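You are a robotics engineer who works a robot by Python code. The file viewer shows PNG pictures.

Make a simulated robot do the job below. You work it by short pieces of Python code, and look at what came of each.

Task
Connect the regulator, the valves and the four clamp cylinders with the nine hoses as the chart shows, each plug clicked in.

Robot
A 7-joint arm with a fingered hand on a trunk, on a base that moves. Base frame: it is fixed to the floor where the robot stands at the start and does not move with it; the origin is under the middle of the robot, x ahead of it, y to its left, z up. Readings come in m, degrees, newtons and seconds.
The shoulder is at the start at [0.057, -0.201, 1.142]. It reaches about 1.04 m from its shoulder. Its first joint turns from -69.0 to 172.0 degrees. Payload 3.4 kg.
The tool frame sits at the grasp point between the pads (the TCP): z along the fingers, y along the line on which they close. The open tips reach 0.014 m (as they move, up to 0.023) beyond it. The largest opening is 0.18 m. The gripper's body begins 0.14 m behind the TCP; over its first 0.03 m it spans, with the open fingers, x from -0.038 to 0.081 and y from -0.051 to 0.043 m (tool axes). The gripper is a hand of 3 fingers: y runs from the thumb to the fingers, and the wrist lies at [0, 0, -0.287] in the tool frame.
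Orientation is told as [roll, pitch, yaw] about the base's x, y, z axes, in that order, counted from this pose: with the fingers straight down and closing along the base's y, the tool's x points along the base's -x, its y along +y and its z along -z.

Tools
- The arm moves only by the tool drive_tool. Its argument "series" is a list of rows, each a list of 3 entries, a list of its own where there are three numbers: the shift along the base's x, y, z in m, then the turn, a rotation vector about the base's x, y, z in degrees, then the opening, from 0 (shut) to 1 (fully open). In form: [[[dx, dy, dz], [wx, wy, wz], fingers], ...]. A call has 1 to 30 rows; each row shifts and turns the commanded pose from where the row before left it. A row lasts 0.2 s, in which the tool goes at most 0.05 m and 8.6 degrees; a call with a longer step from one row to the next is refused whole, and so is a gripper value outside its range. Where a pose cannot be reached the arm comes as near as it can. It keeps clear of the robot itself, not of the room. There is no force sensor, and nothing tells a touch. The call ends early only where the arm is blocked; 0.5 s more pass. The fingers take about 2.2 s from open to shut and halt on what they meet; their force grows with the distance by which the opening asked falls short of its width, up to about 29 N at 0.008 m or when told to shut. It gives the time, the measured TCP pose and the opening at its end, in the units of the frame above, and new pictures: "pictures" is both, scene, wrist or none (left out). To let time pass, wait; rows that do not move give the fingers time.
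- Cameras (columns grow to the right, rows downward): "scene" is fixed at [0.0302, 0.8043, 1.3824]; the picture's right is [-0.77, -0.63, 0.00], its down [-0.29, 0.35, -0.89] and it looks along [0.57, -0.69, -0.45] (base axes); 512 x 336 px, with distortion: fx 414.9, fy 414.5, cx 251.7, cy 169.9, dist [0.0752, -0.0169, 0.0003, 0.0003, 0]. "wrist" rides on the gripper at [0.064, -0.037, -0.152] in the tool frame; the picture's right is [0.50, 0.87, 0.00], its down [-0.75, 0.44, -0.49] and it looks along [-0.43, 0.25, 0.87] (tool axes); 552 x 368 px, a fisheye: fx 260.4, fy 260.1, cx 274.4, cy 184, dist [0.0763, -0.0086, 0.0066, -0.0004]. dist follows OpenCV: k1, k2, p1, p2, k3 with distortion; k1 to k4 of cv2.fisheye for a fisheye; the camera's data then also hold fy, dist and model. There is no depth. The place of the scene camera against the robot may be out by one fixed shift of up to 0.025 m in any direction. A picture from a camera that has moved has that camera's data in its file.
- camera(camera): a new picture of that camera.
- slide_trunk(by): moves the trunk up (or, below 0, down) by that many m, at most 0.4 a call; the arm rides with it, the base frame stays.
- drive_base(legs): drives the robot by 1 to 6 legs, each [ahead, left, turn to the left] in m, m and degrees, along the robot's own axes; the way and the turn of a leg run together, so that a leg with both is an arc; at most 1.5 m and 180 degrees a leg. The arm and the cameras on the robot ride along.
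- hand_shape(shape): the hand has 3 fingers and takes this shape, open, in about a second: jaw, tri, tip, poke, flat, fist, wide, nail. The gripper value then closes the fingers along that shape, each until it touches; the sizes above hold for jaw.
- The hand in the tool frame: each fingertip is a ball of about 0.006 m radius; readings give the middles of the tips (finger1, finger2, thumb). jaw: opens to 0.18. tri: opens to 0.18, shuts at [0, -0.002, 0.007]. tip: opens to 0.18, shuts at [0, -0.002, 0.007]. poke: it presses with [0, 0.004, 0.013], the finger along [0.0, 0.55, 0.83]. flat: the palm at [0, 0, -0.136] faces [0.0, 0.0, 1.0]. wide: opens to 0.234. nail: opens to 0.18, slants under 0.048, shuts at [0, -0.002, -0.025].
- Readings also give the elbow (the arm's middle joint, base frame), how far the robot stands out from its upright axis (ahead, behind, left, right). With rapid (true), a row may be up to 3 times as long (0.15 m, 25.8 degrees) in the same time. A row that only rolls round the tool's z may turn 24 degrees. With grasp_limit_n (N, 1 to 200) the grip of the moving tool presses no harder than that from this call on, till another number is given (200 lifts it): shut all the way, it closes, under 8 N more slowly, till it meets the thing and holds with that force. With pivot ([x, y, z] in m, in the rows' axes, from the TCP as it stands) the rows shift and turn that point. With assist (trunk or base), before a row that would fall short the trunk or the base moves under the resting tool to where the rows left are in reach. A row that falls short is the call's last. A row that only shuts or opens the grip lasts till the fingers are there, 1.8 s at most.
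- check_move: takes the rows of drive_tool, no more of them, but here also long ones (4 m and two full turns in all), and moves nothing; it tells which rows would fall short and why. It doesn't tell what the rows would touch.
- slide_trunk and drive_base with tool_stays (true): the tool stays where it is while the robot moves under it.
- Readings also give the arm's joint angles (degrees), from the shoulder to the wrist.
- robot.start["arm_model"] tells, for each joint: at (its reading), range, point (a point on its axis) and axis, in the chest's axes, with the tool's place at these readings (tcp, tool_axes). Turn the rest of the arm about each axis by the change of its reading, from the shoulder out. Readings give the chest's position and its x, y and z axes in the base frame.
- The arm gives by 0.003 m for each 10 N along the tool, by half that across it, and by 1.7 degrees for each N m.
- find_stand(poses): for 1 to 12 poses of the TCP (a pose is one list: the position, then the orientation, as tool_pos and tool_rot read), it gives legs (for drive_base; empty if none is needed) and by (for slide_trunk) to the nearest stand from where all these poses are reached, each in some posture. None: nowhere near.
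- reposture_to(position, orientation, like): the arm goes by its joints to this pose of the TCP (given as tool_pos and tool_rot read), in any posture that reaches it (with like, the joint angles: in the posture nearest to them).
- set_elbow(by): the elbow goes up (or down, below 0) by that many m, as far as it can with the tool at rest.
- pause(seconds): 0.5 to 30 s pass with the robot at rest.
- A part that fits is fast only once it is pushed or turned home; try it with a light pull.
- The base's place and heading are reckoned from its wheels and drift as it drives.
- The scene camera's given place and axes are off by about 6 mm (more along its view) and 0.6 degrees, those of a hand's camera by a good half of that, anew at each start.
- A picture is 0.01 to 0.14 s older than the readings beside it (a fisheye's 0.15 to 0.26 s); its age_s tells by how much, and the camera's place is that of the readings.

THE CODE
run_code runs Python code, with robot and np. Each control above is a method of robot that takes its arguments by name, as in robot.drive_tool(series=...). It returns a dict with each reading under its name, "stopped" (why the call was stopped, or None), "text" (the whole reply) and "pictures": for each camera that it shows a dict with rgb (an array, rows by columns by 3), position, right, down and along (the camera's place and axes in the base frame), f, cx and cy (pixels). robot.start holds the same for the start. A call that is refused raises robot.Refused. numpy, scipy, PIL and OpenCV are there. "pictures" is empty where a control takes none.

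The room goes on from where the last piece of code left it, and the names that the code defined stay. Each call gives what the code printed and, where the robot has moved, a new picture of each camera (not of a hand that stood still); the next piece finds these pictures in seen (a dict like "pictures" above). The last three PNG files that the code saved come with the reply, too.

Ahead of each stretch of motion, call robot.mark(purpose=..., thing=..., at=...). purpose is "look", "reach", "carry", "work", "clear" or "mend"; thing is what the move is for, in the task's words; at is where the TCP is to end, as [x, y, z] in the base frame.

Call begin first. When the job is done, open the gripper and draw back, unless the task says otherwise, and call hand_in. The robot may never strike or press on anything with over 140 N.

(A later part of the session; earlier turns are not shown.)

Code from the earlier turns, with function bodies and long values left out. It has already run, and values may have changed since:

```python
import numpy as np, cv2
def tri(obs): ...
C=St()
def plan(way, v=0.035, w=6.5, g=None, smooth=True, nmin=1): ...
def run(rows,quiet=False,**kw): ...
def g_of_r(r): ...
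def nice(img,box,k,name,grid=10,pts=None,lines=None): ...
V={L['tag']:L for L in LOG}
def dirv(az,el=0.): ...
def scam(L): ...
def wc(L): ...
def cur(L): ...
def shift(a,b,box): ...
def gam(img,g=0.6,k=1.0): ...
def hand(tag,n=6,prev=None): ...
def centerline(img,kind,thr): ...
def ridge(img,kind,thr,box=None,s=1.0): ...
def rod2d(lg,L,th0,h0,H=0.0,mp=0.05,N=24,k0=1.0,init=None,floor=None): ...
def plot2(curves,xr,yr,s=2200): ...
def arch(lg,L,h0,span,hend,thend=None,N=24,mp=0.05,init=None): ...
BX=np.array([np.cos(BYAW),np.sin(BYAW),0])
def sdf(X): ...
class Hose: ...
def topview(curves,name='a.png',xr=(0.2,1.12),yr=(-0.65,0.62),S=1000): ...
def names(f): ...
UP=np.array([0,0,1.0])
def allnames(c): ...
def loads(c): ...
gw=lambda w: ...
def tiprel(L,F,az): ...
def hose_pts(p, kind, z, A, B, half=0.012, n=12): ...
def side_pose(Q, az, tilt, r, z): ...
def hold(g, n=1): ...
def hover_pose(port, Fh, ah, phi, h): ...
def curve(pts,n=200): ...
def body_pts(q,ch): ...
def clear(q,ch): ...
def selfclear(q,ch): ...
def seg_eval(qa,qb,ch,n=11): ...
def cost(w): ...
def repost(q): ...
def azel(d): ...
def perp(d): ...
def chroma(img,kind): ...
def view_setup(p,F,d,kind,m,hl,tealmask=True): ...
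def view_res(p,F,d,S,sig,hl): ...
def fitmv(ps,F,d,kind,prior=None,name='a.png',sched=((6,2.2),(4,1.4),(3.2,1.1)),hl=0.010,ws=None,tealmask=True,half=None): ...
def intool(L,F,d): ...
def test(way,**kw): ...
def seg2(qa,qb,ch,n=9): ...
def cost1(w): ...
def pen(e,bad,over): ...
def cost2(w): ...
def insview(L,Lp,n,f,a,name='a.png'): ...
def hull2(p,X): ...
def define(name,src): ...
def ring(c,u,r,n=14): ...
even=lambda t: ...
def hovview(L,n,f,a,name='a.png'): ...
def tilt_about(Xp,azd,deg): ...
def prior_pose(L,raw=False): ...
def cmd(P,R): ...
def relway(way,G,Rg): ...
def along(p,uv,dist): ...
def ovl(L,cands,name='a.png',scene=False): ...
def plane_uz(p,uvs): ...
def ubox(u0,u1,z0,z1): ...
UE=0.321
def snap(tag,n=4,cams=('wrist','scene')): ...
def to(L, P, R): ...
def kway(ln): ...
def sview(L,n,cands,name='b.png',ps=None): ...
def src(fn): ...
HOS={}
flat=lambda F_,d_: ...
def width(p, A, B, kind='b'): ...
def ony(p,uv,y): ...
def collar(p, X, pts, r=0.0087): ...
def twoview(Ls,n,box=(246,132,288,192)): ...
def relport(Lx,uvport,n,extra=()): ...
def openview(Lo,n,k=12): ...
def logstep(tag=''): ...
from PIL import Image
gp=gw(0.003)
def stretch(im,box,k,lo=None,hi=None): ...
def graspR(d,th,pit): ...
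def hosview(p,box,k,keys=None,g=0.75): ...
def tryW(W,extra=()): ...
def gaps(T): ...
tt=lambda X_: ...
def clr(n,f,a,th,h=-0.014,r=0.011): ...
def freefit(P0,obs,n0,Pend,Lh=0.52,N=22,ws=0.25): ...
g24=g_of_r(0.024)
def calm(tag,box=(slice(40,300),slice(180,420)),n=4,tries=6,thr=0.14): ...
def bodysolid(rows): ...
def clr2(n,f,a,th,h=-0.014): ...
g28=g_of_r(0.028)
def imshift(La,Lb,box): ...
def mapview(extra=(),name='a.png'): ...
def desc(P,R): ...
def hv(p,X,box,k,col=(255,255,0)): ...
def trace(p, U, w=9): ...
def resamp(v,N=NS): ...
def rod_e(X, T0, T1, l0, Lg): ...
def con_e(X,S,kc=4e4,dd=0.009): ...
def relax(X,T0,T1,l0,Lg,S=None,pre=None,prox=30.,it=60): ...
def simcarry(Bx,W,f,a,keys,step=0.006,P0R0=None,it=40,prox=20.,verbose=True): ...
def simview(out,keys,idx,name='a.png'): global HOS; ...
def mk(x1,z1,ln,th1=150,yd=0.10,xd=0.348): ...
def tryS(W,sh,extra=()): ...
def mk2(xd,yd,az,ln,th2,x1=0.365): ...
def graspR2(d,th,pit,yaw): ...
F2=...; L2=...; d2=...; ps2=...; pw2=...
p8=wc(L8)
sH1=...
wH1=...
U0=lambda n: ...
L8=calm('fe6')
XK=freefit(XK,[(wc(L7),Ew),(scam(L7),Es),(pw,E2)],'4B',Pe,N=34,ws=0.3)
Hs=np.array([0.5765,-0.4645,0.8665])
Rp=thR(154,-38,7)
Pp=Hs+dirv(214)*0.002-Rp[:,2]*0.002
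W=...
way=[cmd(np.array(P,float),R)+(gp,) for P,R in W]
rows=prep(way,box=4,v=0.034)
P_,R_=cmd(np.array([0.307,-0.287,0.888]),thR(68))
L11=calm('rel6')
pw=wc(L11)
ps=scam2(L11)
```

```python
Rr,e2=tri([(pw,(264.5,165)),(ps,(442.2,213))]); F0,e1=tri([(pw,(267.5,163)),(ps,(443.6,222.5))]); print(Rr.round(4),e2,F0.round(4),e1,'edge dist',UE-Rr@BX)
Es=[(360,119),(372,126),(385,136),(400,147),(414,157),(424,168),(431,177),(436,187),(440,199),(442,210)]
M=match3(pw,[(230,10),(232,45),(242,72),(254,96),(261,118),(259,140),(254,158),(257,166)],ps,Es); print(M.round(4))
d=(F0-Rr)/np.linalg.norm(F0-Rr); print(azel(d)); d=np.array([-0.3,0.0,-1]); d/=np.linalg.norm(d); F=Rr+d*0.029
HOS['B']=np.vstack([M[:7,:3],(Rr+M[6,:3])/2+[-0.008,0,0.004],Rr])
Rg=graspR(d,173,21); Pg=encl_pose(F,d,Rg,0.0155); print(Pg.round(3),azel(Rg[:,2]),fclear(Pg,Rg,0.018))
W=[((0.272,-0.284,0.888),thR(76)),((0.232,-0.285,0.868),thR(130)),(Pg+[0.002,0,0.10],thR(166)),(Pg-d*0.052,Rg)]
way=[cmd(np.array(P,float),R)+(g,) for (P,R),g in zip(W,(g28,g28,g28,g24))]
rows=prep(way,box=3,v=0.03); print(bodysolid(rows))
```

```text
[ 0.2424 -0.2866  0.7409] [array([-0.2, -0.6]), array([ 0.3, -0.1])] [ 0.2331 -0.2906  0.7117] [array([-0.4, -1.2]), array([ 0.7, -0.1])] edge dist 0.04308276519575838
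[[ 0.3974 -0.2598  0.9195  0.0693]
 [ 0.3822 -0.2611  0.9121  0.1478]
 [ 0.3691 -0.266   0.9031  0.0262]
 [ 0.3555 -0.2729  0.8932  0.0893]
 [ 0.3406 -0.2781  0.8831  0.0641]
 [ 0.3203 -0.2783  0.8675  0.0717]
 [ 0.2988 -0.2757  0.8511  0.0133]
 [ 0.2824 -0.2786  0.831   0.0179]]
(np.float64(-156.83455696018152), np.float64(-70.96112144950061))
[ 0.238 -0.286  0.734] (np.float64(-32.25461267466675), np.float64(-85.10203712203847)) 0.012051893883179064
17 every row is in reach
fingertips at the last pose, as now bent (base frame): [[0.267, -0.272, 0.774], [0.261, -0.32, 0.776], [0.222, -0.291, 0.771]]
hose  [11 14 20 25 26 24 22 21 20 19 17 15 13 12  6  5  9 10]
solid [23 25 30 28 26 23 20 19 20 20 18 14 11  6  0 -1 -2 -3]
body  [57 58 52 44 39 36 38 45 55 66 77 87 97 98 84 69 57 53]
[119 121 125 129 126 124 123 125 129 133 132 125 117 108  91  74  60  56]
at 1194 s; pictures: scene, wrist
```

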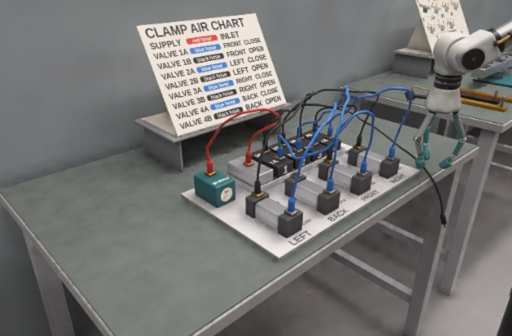

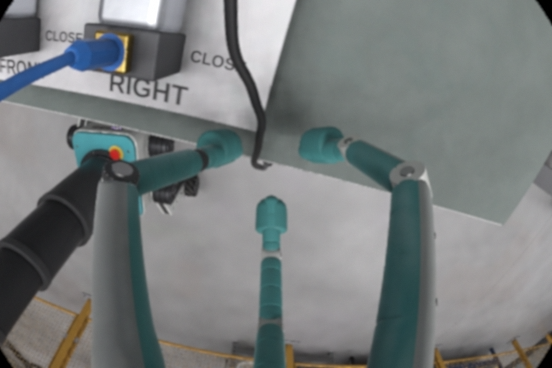

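```python
Rg=graspR(d,173,25); Pg=encl_pose(F,d,Rg,0.0155); print(Pg.round(3),azel(Rg[:,2]),fclear(Pg,Rg,0.018))
W=[((0.272,-0.284,0.888),thR(76)),((0.230,-0.285,0.868),thR(130)),(Pg+[-0.008,0,0.10],thR(166,-10,6)),(Pg+[-0.001,0,0.05],Rg)]
way=[cmd(np.array(P,float),R)+(g,) for (P,R),g in zip(W,(g28,g28,g28,g24))]
rows=prep(way,box=3,v=0.03); print(bodysolid(rows)); pc=np.array(pathclear(rows,allh(())))
assert pc[:,1].min()>=12 and pc[:,0].min()>=3 and robot.check_move(series=rows)['text'].startswith('every')
robot.mark(purpose='reach',thing='black hose plug for BACK OPEN',at=way[-1][0].round(3).tolist())
run(rows); print(spiral())
L=calm('k4h2'); pw=wc(L); ps=scam2(L)
Image.fromarray(np.hstack([nice(gam(pw['rgb'],0.6,1.1),(230,110,310,200),9,None,10),nice(gam(ps['rgb'],0.6,1.15),(405,160,485,250),9,None,10)])).save('a.png')
```

```text
[ 0.238 -0.286  0.734] (np.float64(-20.85087394398974), np.float64(-81.31681038150703)) 0.01778905086795835
17 every row is in reach
fingertips at the last pose, as now bent (base frame): [[0.251, -0.272, 0.775], [0.245, -0.32, 0.777], [0.207, -0.291, 0.77]]
hose  [11 14 20 25 26 24 23 21 21 21 21 20 20 19 13  9  6  7]
solid [23 25 30 28 26 23 21 20 21 22 21 19 18 17 14 16 17 16]
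body  [ 57  58  52  44  39  37  39  46  56  69  83  98 113 112 100  85  73  70]
[119 121 125 129 126 124 124 126 130 135 134 128 122 115 101  85  72  68]
t 1198.0 stopped None pos [0.2321, -0.292, 0.7803] rot [8.3, -2.2, -97.2] w 0.0362 | err mm [-3.9  0.  -2.9] deg [-0.09  0.14 -0.29]
   q [24.2, 89.0, -91.6, 118.8, 25.0, -36.0, 75.0] elbow [0.0031, -0.3958, 1.358] tip r [23.9 24.5 25. ] z [6.1 6.5 7.3]
tips r [23.9 24.5 25. ] az off [-0. -1. -1.]
calm 2 0.02
cap shift [-1.31 -0.65] rms 0.21
at 1205 s; pictures: scene, wrist, a.png
```

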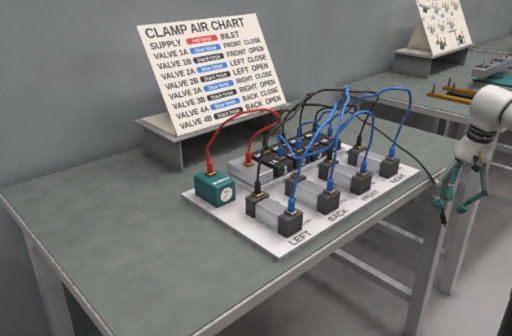

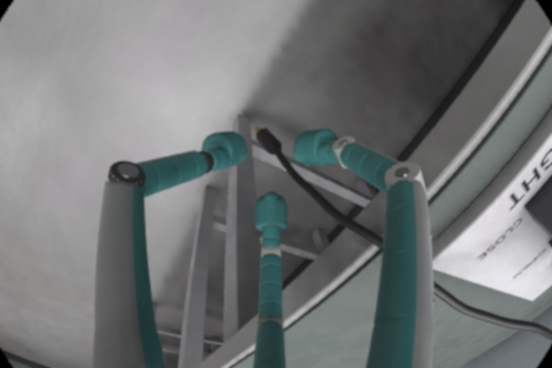

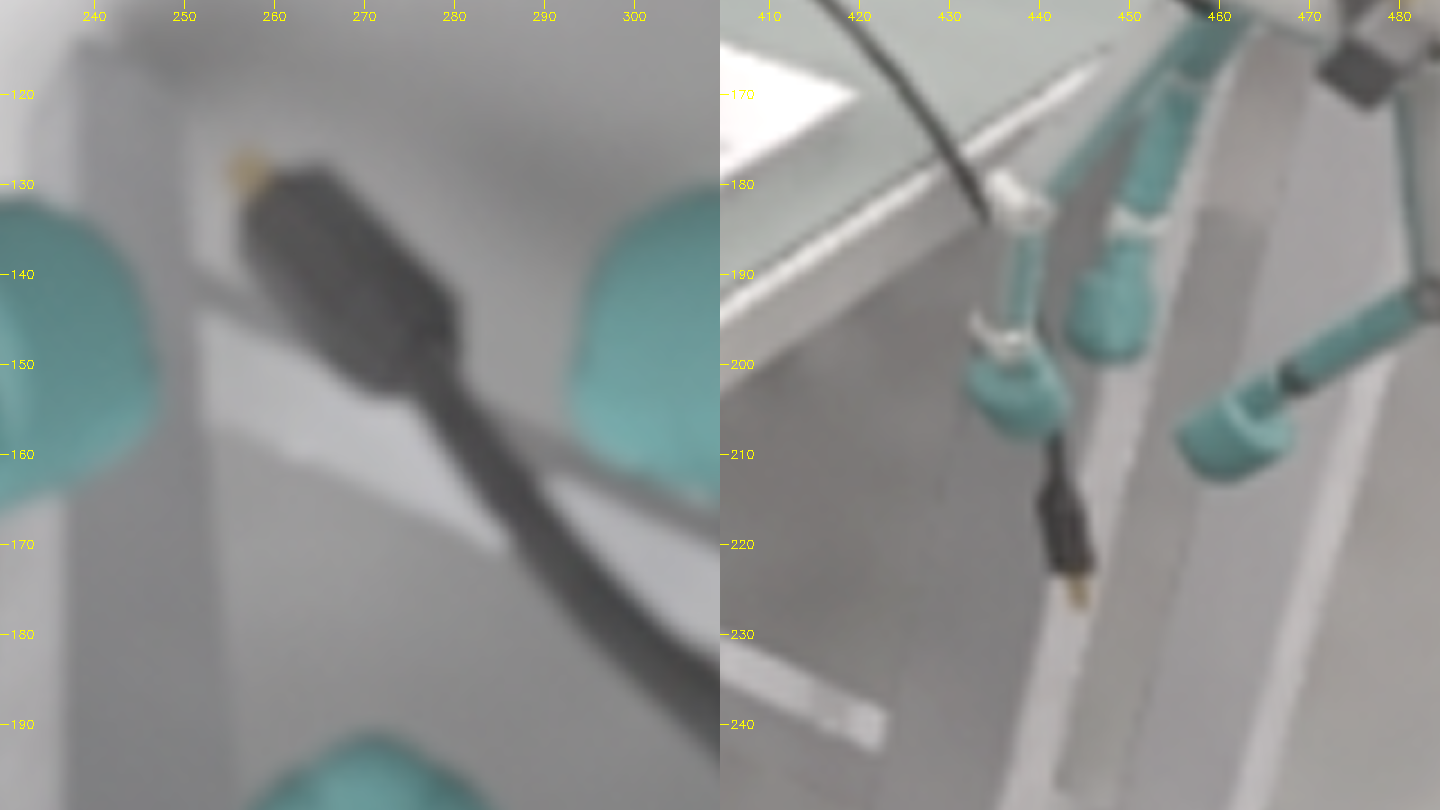

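```python
F0,e1=tri([(pw,(262.5,133.5)),(ps,(443.7,222.7))]); Rr,e2=tri([(pw,(276,149.5)),(ps,(442.1,213))]); print(F0.round(4),e1,Rr.round(4),e2,np.linalg.norm(F0-Rr))
F,d=fit2([pw,ps],F0,F0-Rr,'k',off=[0.02,0.6],ws=[1,0.6])
M=match3(pw,[(283,161),(292,174),(303,186),(322,203),(345,220),(372,237)],ps,[(442.1,213),(441.7,207),(440,198),(437,190),(433.5,183),(428,173),(422,166),(416,160)]); print(M.round(4))
HOS['B']=np.vstack([F-d*0.029,M[:,:3],(0.2988,-0.2757,0.8511)]); PL=np.array([F-d*t for t in np.linspace(0,0.024,7)])
for th_ in (173,180):
  for pit in (20,23,26):
    Rg=graspR(d,th_,pit); Pg=encl_pose(F,d,Rg,0.0165)
    way=[to(L,Pg+UP*0.022,Rg)+(g_of_r(0.022),),to(L,Pg,Rg)+(g_of_r(0.0185),)]
    rows=plan2(way,box=2,v=0.018); pc=np.array(pathclear(rows,allh(())))
    print(th_,pit,Pg.round(4),'tool z',np.round(azel(Rg[:,2]),0),'hose',pc[:,0],'plug',np.array(pathclear(rows,PL,0.0075))[:,0].min(),'solid',pc[:,1].min(),bodysolid(rows).min())
```

```text
[ 0.2335 -0.2903  0.709 ] [array([-1. , -0.4]), array([-0.3, -0.2])] [ 0.2427 -0.2884  0.7381] [array([-0.8, -0.4]), array([-0.2, -0.2])] 0.030557181095415997
F [ 0.235  -0.2916  0.7088] az,el [-170.4  -69.9] sd [0.6 0.9 2.1] [0.6 0.9] rad/off [-0.03  0.    0.   -0.02  0.64  0.23] cost 62
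[[ 0.2465 -0.2876  0.7564  0.0129]
 [ 0.2521 -0.2887  0.7703  0.0658]
 [ 0.2575 -0.2877  0.7841  0.0603]
 [ 0.2665 -0.2857  0.8016  0.0223]
 [ 0.2763 -0.2824  0.8183  0.045 ]
 [ 0.2861 -0.2775  0.8349  0.053 ]]
173 20 [ 0.2405 -0.2899  0.7307] tool z [-89. -84.] hose [11 10  9  9  9 10] plug 1 solid 1 11
173 23 [ 0.2402 -0.2899  0.7307] tool z [-64. -83.] hose [11 10  9  9  9  9] plug 0 solid 5 17
173 26 [ 0.2398 -0.2899  0.7307] tool z [-48. -81.] hose [11 10  9  9  9  9] plug 0 solid 9 23
180 20 [ 0.2405 -0.2902  0.7308] tool z [-86. -87.] hose [11 11  9  9  9 10] plug 1 solid -6 12
180 23 [ 0.2402 -0.2902  0.7308] tool z [-47. -85.] hose [11 11  9  9  9 10] plug 0 solid -2 17
180 26 [ 0.2398 -0.2902  0.7307] tool z [-29. -83.] hose [11 11  9  9  9 10] plug 0 solid 3 23
at 1205 s; pictures: a.png
```

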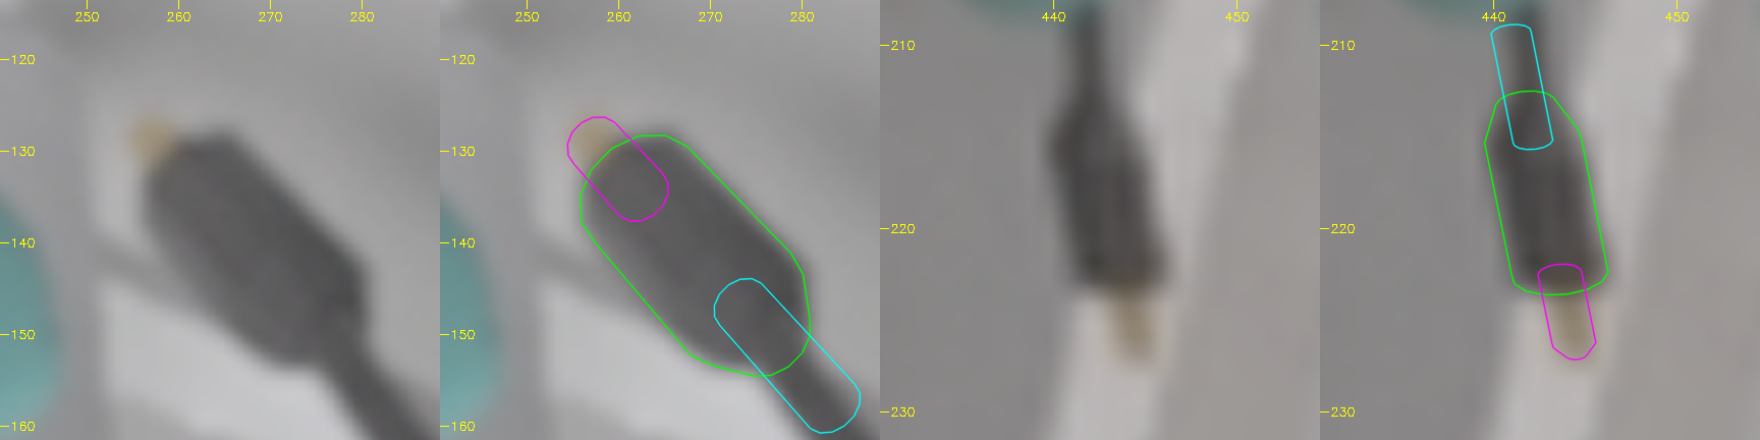

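```python
Rg=graspR(d,168,26); Pg=encl_pose(F,d,Rg,0.0165)
way=[to(L,Pg+[-0.002,0,0.022],Rg)+(g_of_r(0.022),),to(L,Pg,Rg)+(g_of_r(0.0185),)]
rows=prep(way,box=2,v=0.018); print(bodysolid(rows),np.array(pathclear(rows,PL,0.0075))[:,0]); pc=np.array(pathclear(rows,allh(())))
assert pc[:,1].min()>=8
robot.mark(purpose='reach',thing='black hose plug for BACK OPEN',at=way[-1][0].round(3).tolist())
run(rows); print(spiral())
L2=calm('k4g2'); pw2=wc(L2); ps2=scam2(L2)
F2,d2=fit2([pw2,ps2],F,d,'k',off=[0.02,0.6],ws=[1,0.6]); intool(L2,F2,d2)
```

```text
5 every row is in reach
fingertips at the last pose, as now bent (base frame): [[0.256, -0.28, 0.722], [0.249, -0.321, 0.727], [0.216, -0.293, 0.719]]
hose  [11 10  8  8  9  9]
solid [16 16 12  8  7  9]
body  [70 66 53 39 30 27]
[68 64 51 36 26 23] [38 34 22  9  2  0]
Traceback (most recent call last):
  File "code650", line 4, in <module>
    assert pc[:,1].min()>=8
           ^^^^^^^^^^^^^^^^
AssertionError
at 1205 s; pictures: scene, wrist
```

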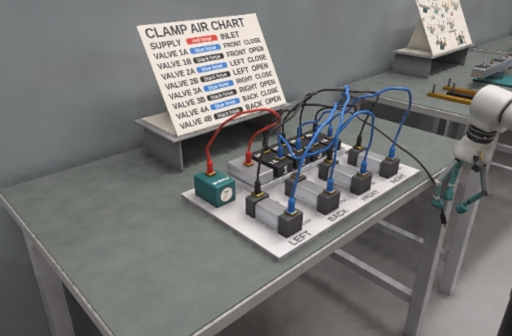

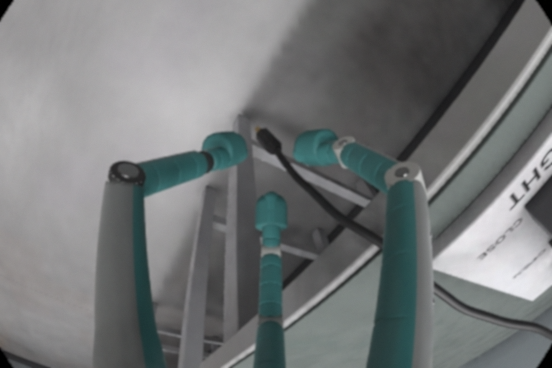

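```python
Rg=graspR(d,171,27); Pg=encl_pose(F,d,Rg,0.0165)
way=[to(L,Pg+[-0.002,0,0.022],Rg)+(g_of_r(0.022),),to(L,Pg,Rg)+(g_of_r(0.0185),)]
rows=prep(way,box=2,v=0.018); pc=np.array(pathclear(rows,allh(())))
assert pc[:,1].min()>=8
robot.mark(purpose='reach',thing='black hose plug for BACK OPEN',at=way[-1][0].round(3).tolist())
run(rows); print(spiral())
L2=calm('k4g2'); pw2=wc(L2); ps2=scam2(L2)
F2,d2=fit2([pw2,ps2],F,d,'k',off=[0.02,0.6],ws=[1,0.6]); intool(L2,F2,d2)
```

```text
5 every row is in reach
fingertips at the last pose, as now bent (base frame): [[0.255, -0.279, 0.722], [0.25, -0.32, 0.727], [0.216, -0.295, 0.719]]
hose  [11 10  8  9  9  9]
solid [16 16 14 12 11 12]
body  [70 66 54 41 32 29]
t 1206.0 stopped None pos [0.2381, -0.2963, 0.7304] rot [7.9, -6.6, -98.6] w 0.0253 | err mm [-4.6 -1.5 -2.1] deg [-0.05  0.13 -0.02]
   q [28.1, 80.6, -97.8, 111.2, 21.0, -40.4, 80.6] elbow [0.032, -0.3807, 1.3108] tip r [18.7 18.3 19.1] z [7.3 7.  6.9]
tips r [18.7 18.3 19.1] az off [-1.  1.  1.]
calm 0 0.02
cap shift [-0.88 -0.63] rms 0.21
F [ 0.2353 -0.2948  0.7024] az,el [-175.3  -67.3] sd [0.6 1.2 1.9] [0.8 0.9] rad/off [ 0.04  0.    0.    0.    0.43 -0.04] cost 94
in tool: s 25.3 off [-2.7  5.7] alpha 30.0 dir -88
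at 1206 s; pictures: scene, wrist, a.png
```

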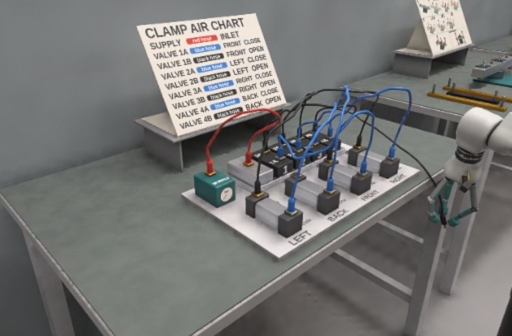

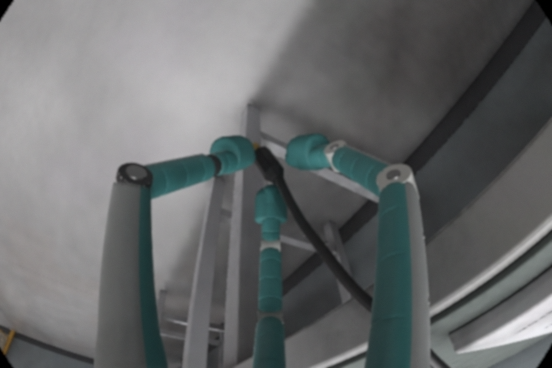

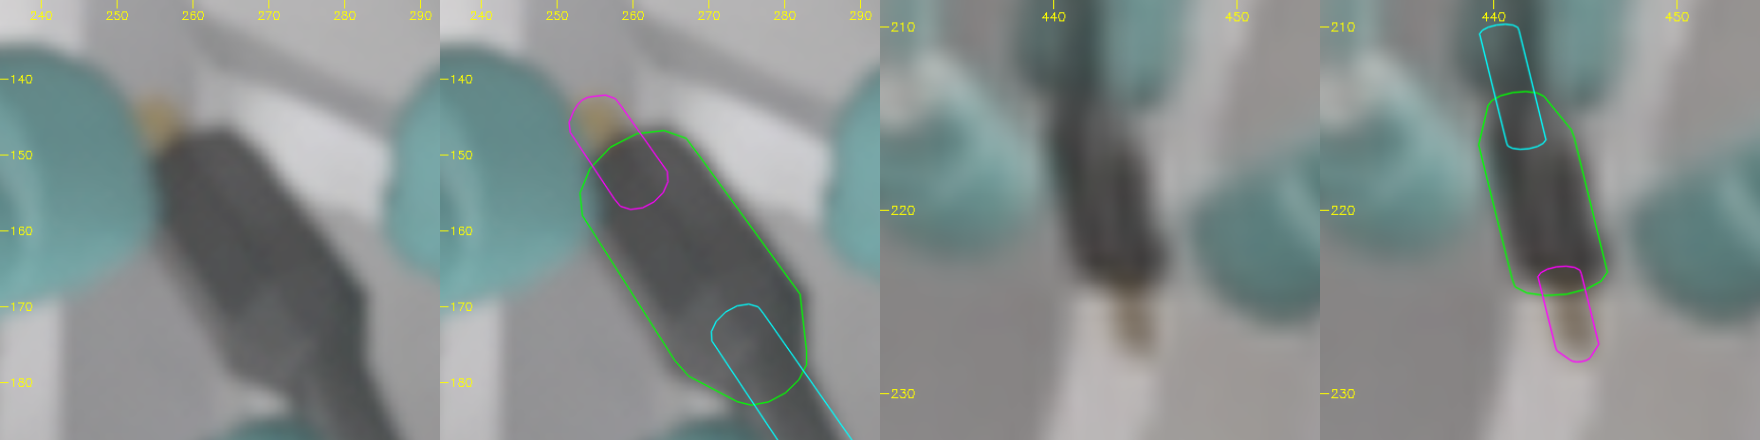

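```python
Fm=np.array([0.2351,-0.2935,0.7048]); Pt,Rt=cur(L2); intool(L2,Fm,d2); Pn=encl_pose(Fm,d2,Rt,0.0165); print(Pn.round(4),fclear(Pn,Rt,0.018))
assert fclear(Pn,Rt,0.018)>0.005
L3=light(L2,Fm,d2,s=0.0165,pit=22)
ps3=scam2(L3)
Image.fromarray(np.hstack([nice(gam(wc(L3)['rgb'],0.5,1.3),(250,138,294,198),13,None,5),nice(gam(ps3['rgb'],0.6,1.3),(429,207,457,233),30,None,5)])).save('b.png')
```

```text
in tool: s 22.3 off [-1.7  4.2] alpha 30.0 dir -88
[ 0.2407 -0.2921  0.7264] 0.014895438793382615
shift [ 1.4 -2.3 -5.2]
t 1206.7 stopped None pos [0.2404, -0.2981, 0.725] rot [7.9, -6.6, -98.7] w 0.024 | err mm [-3.7 -1.  -2.3] deg [-0.05  0.13 -0.12]
   q [28.0, 80.0, -97.7, 110.1, 21.1, -39.9, 80.4] elbow [0.0312, -0.3831, 1.3069] tip r [18.7 18.7 18.2] z [7.3 8.  6.9]
t 1208.2 stopped None pos [0.2402, -0.2979, 0.7251] rot [7.9, -6.6, -98.6] w 0.0127 | err mm [-3.9 -0.8 -2.2] deg [-0.05  0.13 -0.02]
   q [28.0, 80.0, -97.7, 110.1, 21.1, -39.9, 80.4] elbow [0.0282, -0.3829, 1.303] tip r [14.1 11.9 11.7] z [6.6 7.  6.7]
tips r [14.1 11.9 11.7] az off [0. 0. 0.]
cap shift [-1.25 -0.77] rms 0.27
at 1208 s; pictures: scene, wrist, a.png, b.png
```

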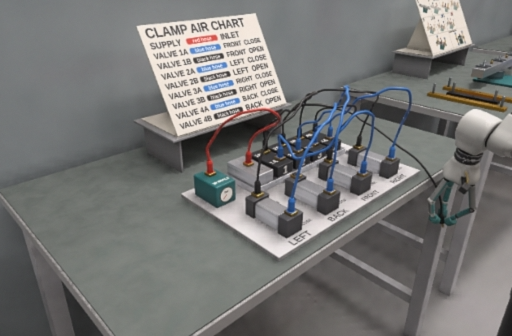

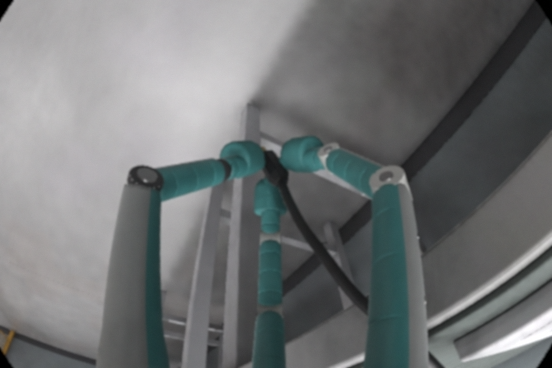

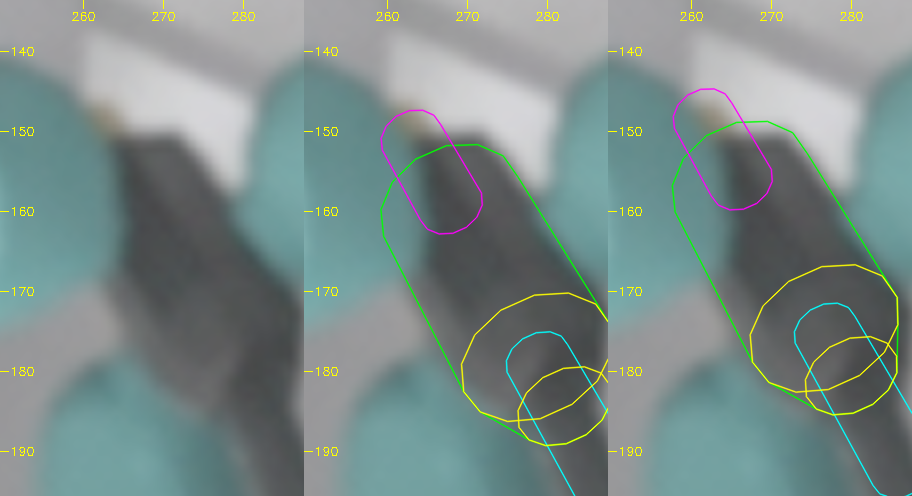

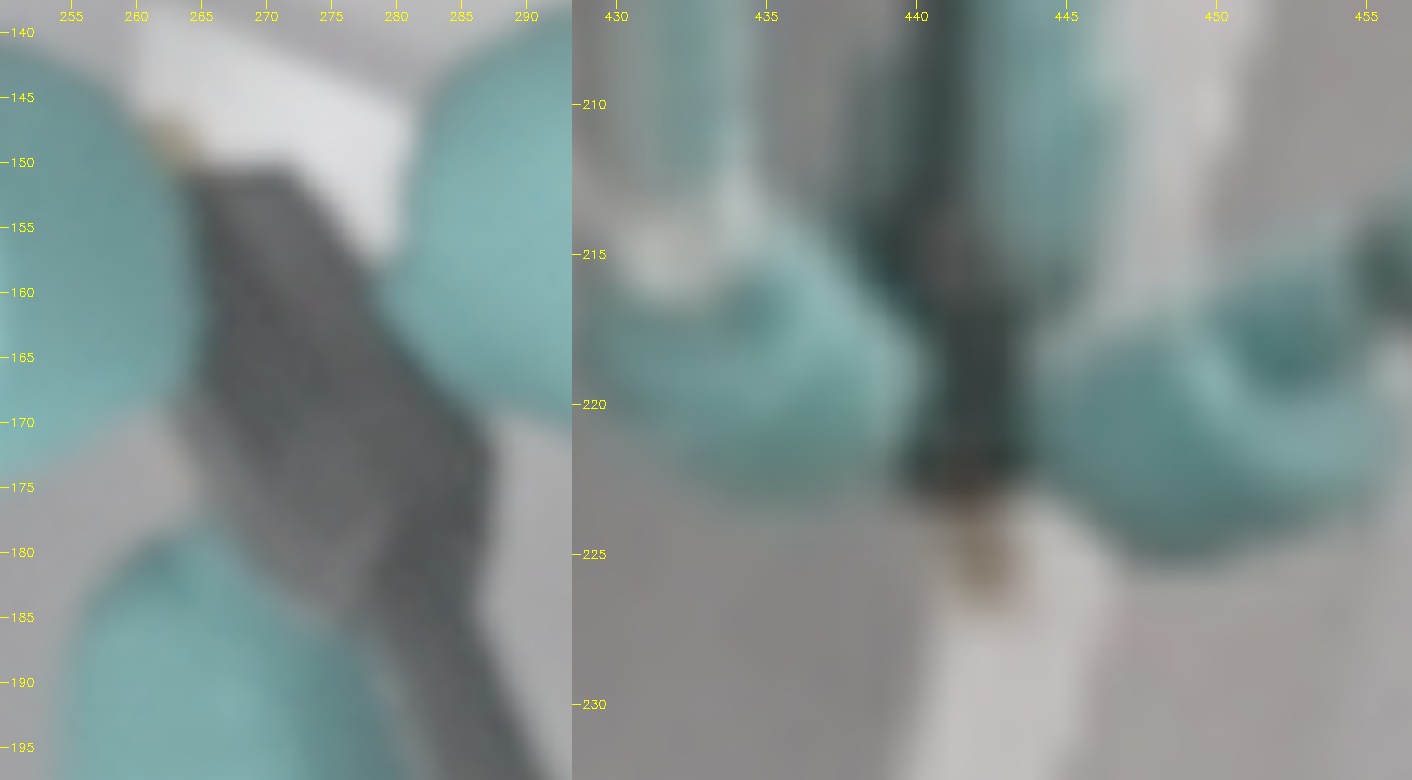

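```python
f,a=edgefit(L3,[(262.5,170),(265.3,176),(269,181.5),(287.6,173),(286.5,169.5),(287,179),(268,150.2),(272,150.6),(276.5,156)],end=(280.5,181.5),tip=(261,146.3),stip=(442.3,226.9),ps=ps3,x0=(14,23,0))
print([(f-t)@a*1e3 for t in L3['tips']]); HOS.pop('B',None); L3k=L3
ims=[hosview(scam(L3),(195,75,395,205),9)]; Image.fromarray(ims[0]).save('a.png')
Image.fromarray(np.hstack([hosview(wc(V['hov4B']),(0,130,230,368),4),hosview(wc(V['hovBC']),(322,0,552,368),4)[:952]])).save('b.png')
```

```text
s 13.1 pitch 21.1 yaw -0.4 off [ 0.3 -0.1] f [ 1.3 -3.6 19.3] res [ 0.4 -0.2 -0.1 -0.1 -0.3  0.9  1.3  0.6  1.3  1.6  0.6 -0.4 -0.  -0.3  0.6  0.5 -0.4  0.3 -1.3 -0.7]
[np.float64(15.771450591174847), np.float64(14.80009670090105), np.float64(8.806802032806308)]
at 1208 s; pictures: a.png, b.png
```

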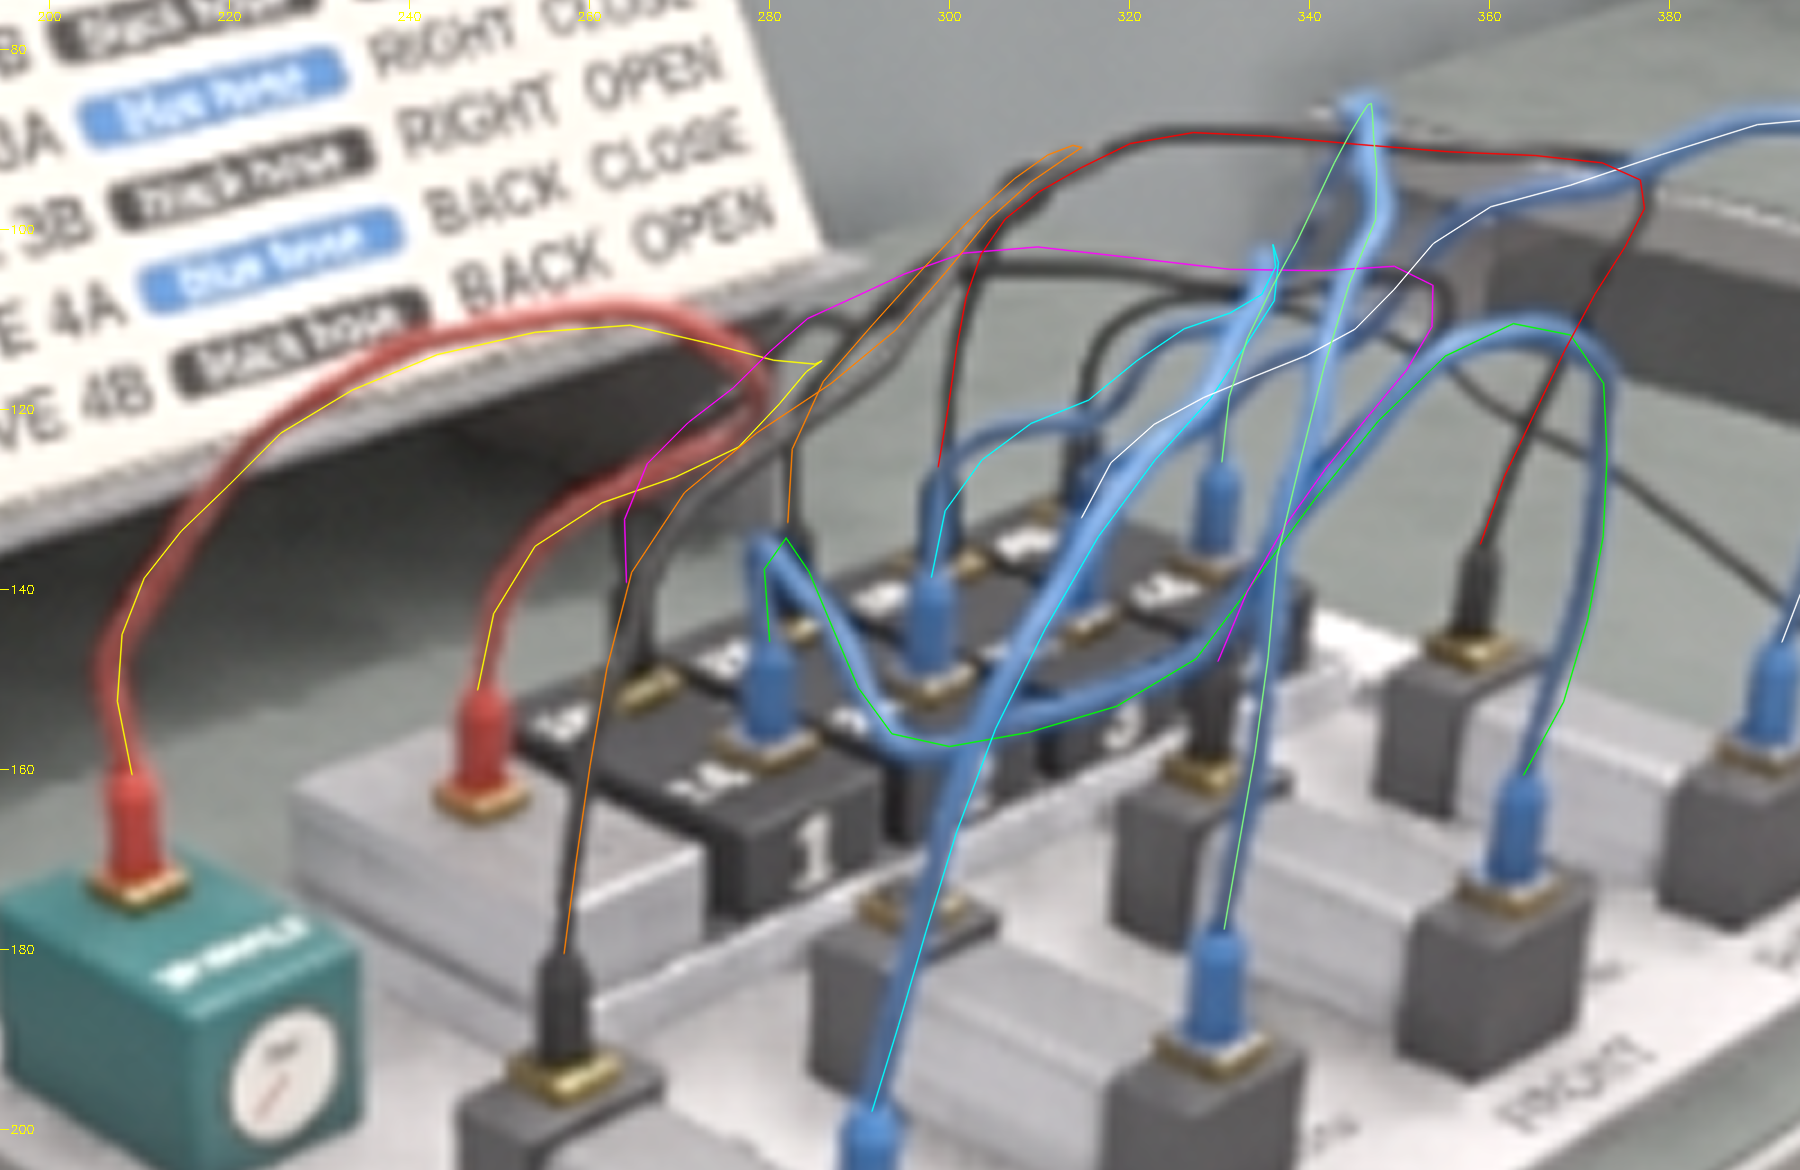

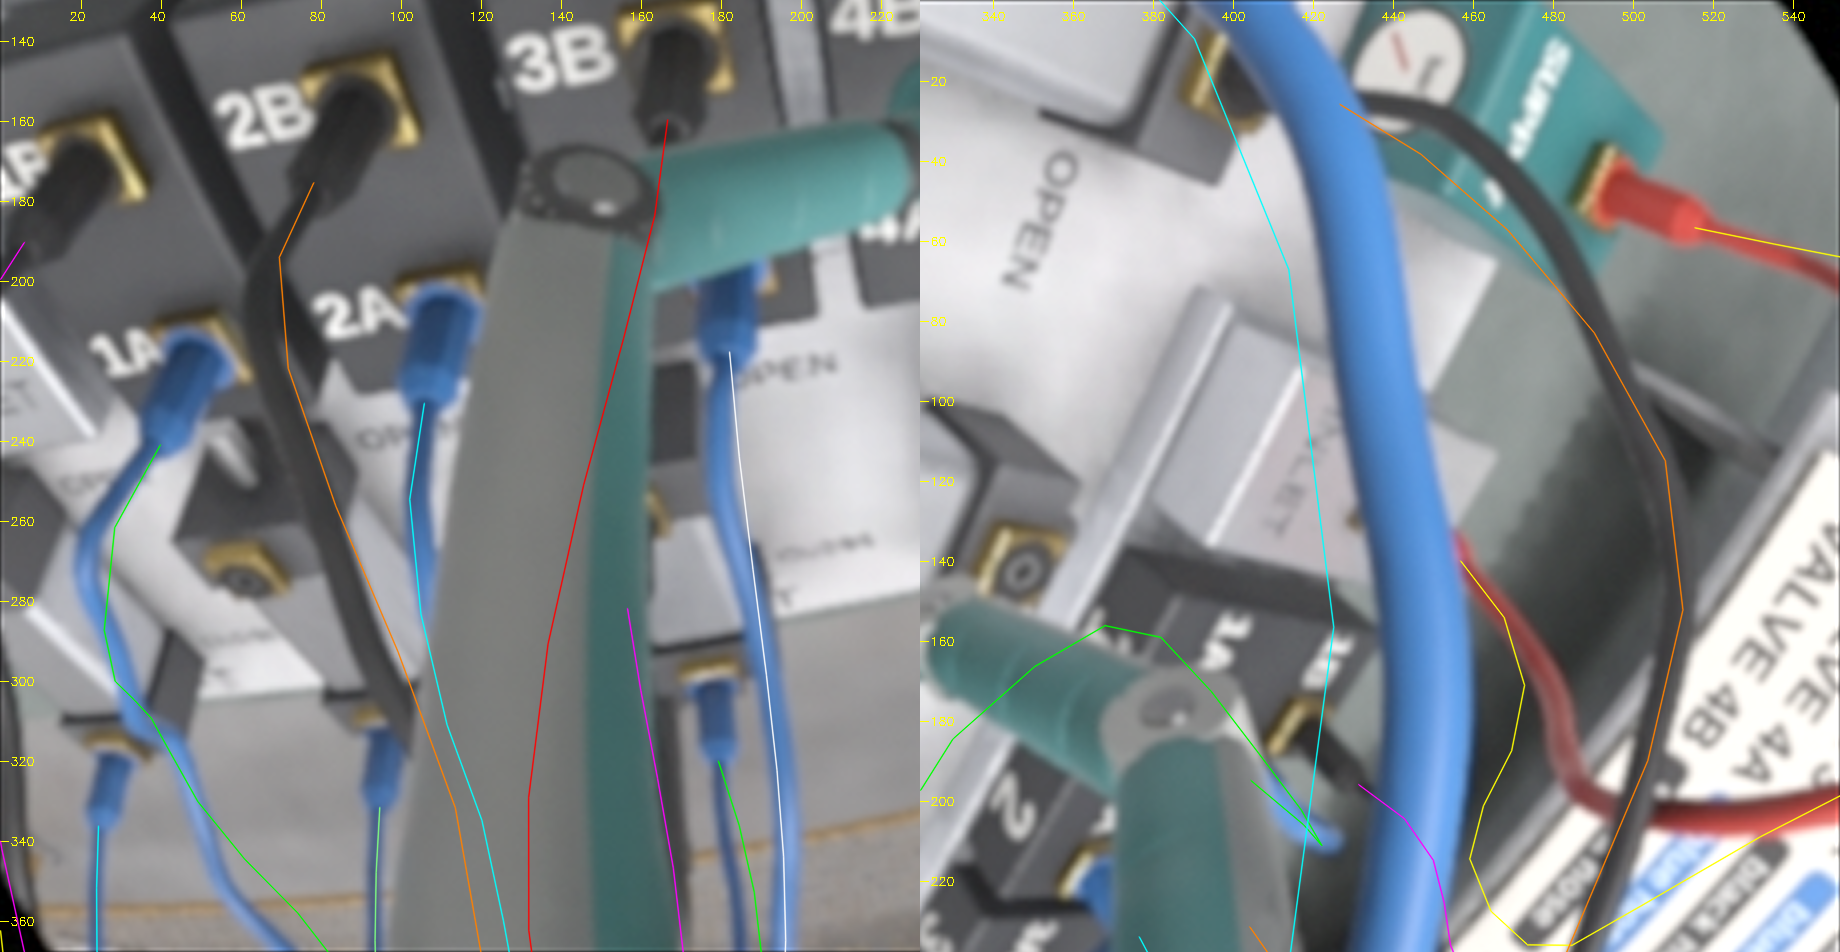

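```python
Pt,Rt=cur(L3); dd=Rt@a; z0=C.p.copy()
robot.mark(purpose='mend',thing='black hose plug for BACK OPEN: grip a little higher',at=(C.cp-dd*0.0028).round(3).tolist())
run(hold(g_of_r(0.0165),1)+[[(-dd*0.0028).tolist(),[0,0,0],g_of_r(0.0165)]]+hold(g_of_r(0.0165),1),grasp_limit_n=14); print(((C.p-z0)*1e3).round(1),(C.p-z0)@dd*1e3)
L3=light(pit=21); ps3=scam2(L3); print(((C.p-z0)*1e3).round(1))
Image.fromarray(np.hstack([nice(gam(wc(L3)['rgb'],0.5,1.3),(250,138,294,198),13,None,5),nice(gam(ps3['rgb'],0.6,1.3),(429,207,457,233),30,None,5)])).save('b.png')
```

```text
t 1209.7 stopped None pos [0.2403, -0.2992, 0.7286] rot [8.0, -6.6, -98.6] w 0.0221 | err mm [-4.4 -2.3 -1.4] deg [-0.06  0.03 -0.01]
   q [28.2, 80.3, -97.6, 110.4, 21.5, -40.0, 80.1] elbow [0.0318, -0.3836, 1.309] tip r [17.1 17.  15.4] z [7.  7.  6.8]
[ 0.1 -1.3  3.5] -3.297711130161058
t 1210.8 stopped None pos [0.2403, -0.2993, 0.7286] rot [7.9, -6.6, -98.6] w 0.014 | err mm [-4.4 -2.4 -1.4] deg [-0.05  0.13 -0.02]
   q [28.2, 80.3, -97.6, 110.4, 21.5, -40.0, 80.1] elbow [0.0318, -0.3836, 1.309] tip r [12.7 11.8 12.7] z [7.  5.3 6.4]
tips r [12.7 11.8 12.7] az off [-2.  2. -0.]
cap shift [-0.91 -0.35] rms 0.24
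[ 0.1 -1.4  3.5]
at 1211 s; pictures: scene, wrist, a.png, b.png
```

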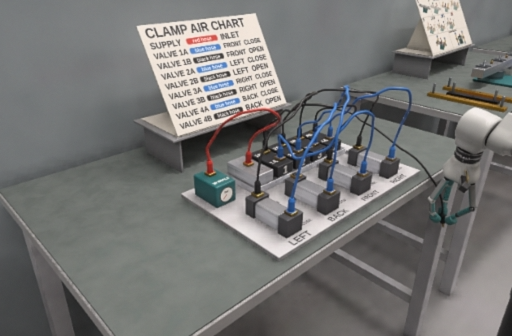

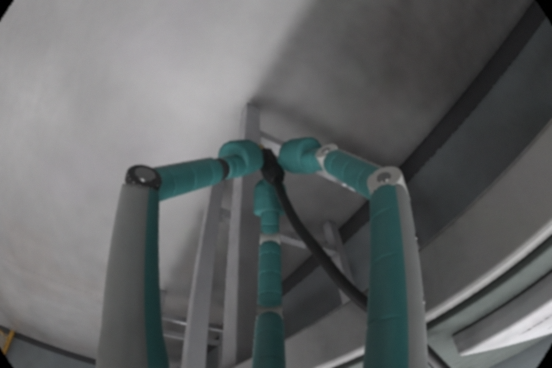

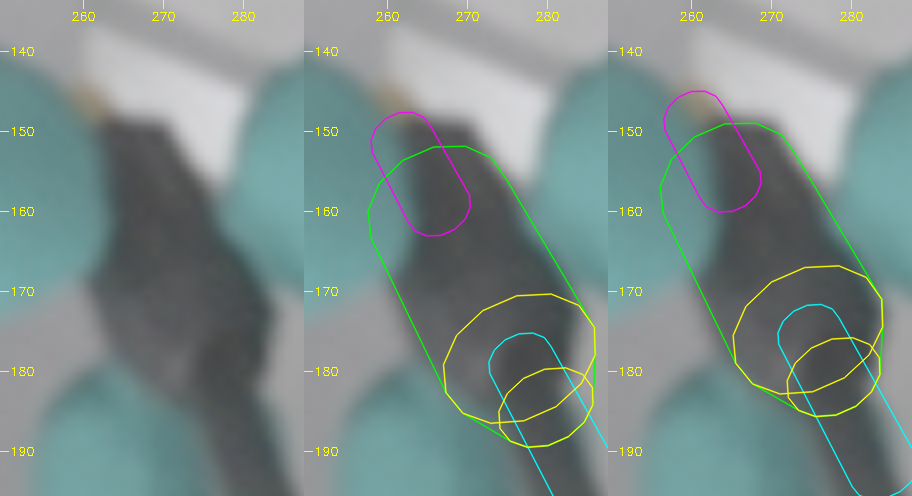

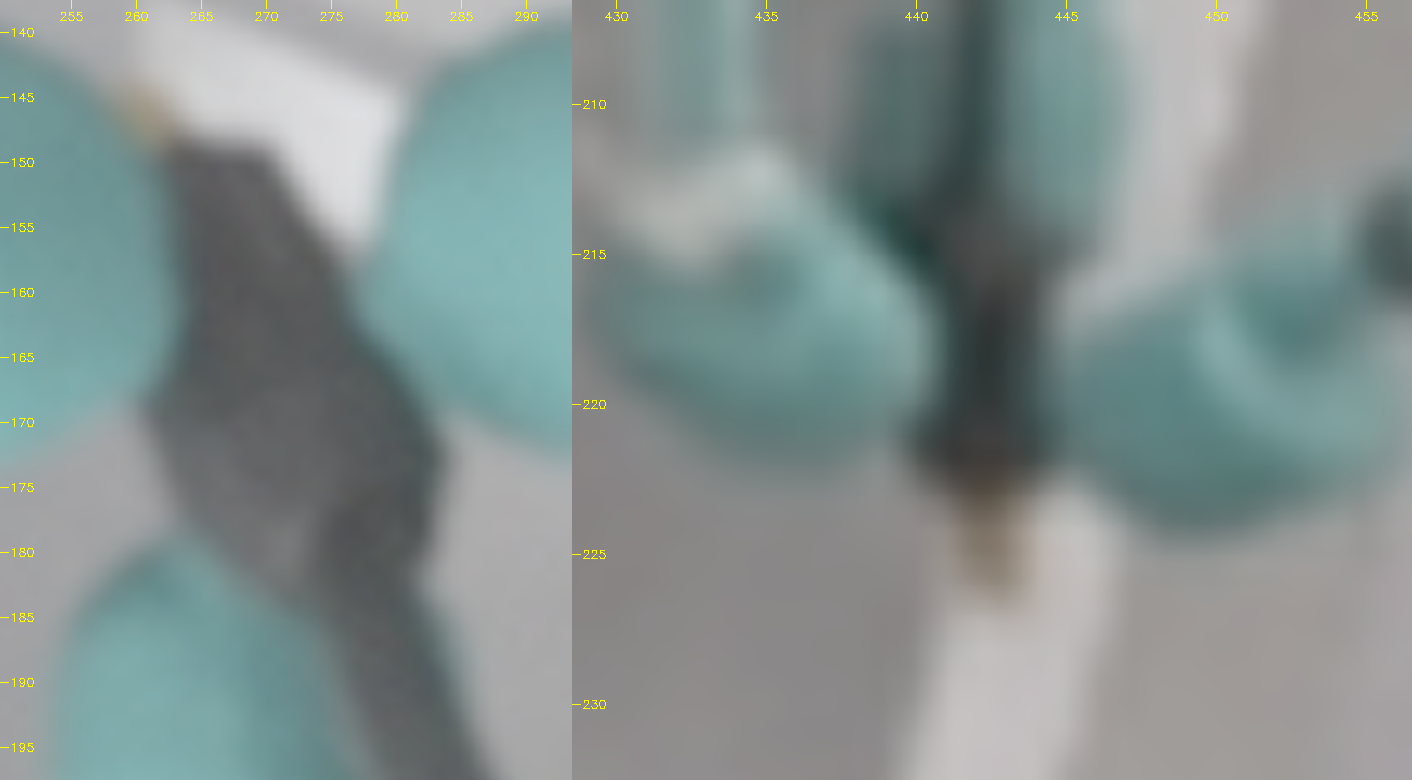

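```python
f,a=edgefit(L3,[(260.3,169.5),(262.3,175),(266,180),(284,172.5),(282.5,168.5),(283,178),(266,148.7),(270.3,149.3),(274,155)],end=(277.2,180),tip=(259.5,144),stip=(442.8,226.7),ps=ps3,x0=(15.5,21,0))
print([(f-t)@a*1e3 for t in L3['tips']]); L3k=L3; psk=scam(L3); p4=wc(V['hov4B'])
HOS['H1']=curvefit(HOS['H1'],[(psk,sH1),(p8,wH1),(p4,[(33,250),(24,262),(21,272),(26,290),(34,310),(44,317),(50,336),(57,353),(70,366)])],'1A','FC',N=30,ws=0.3)
HOS['R']=curvefit(HOS['R'],[(psk,[(208,155),(206.5,147),(212,135),(221,123),(232,116),(245,111),(258,109),(268,109.5),(276,114),(279,119),(274,124),(262,128),(254,133),(249,142)])],'SUP','INL',Lh=0.51)
print(HOS['H1'].round(3)[2:20]); mapview()
```

```text
s 15.5 pitch 20.5 yaw 1.4 off [ 0.  -0.1] f [ 1.2 -5.5 20.9] res [ 0.1 -0.2  0.2 -0.   0.   0.9  1.4  0.3  1.   0.5  0.1 -0.8 -0.3 -0.9 -0.5  0.8 -0.7  0.7 -0.9 -0.6]
[np.float64(16.776161787744776), np.float64(18.75543711880917), np.float64(11.095788940909964)]
1A FC len 0.535 cost 27.3 apex [ 0.395 -0.006  1.077]
SUP INL len 0.508 cost 11.8 apex [0.531 0.187 1.104]
[[0.598 0.007 0.974]
 [0.582 0.013 0.981]
 [0.567 0.024 0.98 ]
 [0.553 0.036 0.976]
 [0.539 0.047 0.972]
 [0.525 0.057 0.966]
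 [0.509 0.065 0.962]
 [0.493 0.072 0.965]
 [0.479 0.079 0.974]
 [0.464 0.083 0.983]
 [0.447 0.082 0.991]
 [0.432 0.075 0.998]
 [0.423 0.064 1.008]
 [0.419 0.055 1.023]
 [0.414 0.046 1.037]
 [0.41  0.036 1.051]
 [0.405 0.024 1.063]
 [0.4   0.01  1.072]]
at 1211 s; pictures: a.png
```

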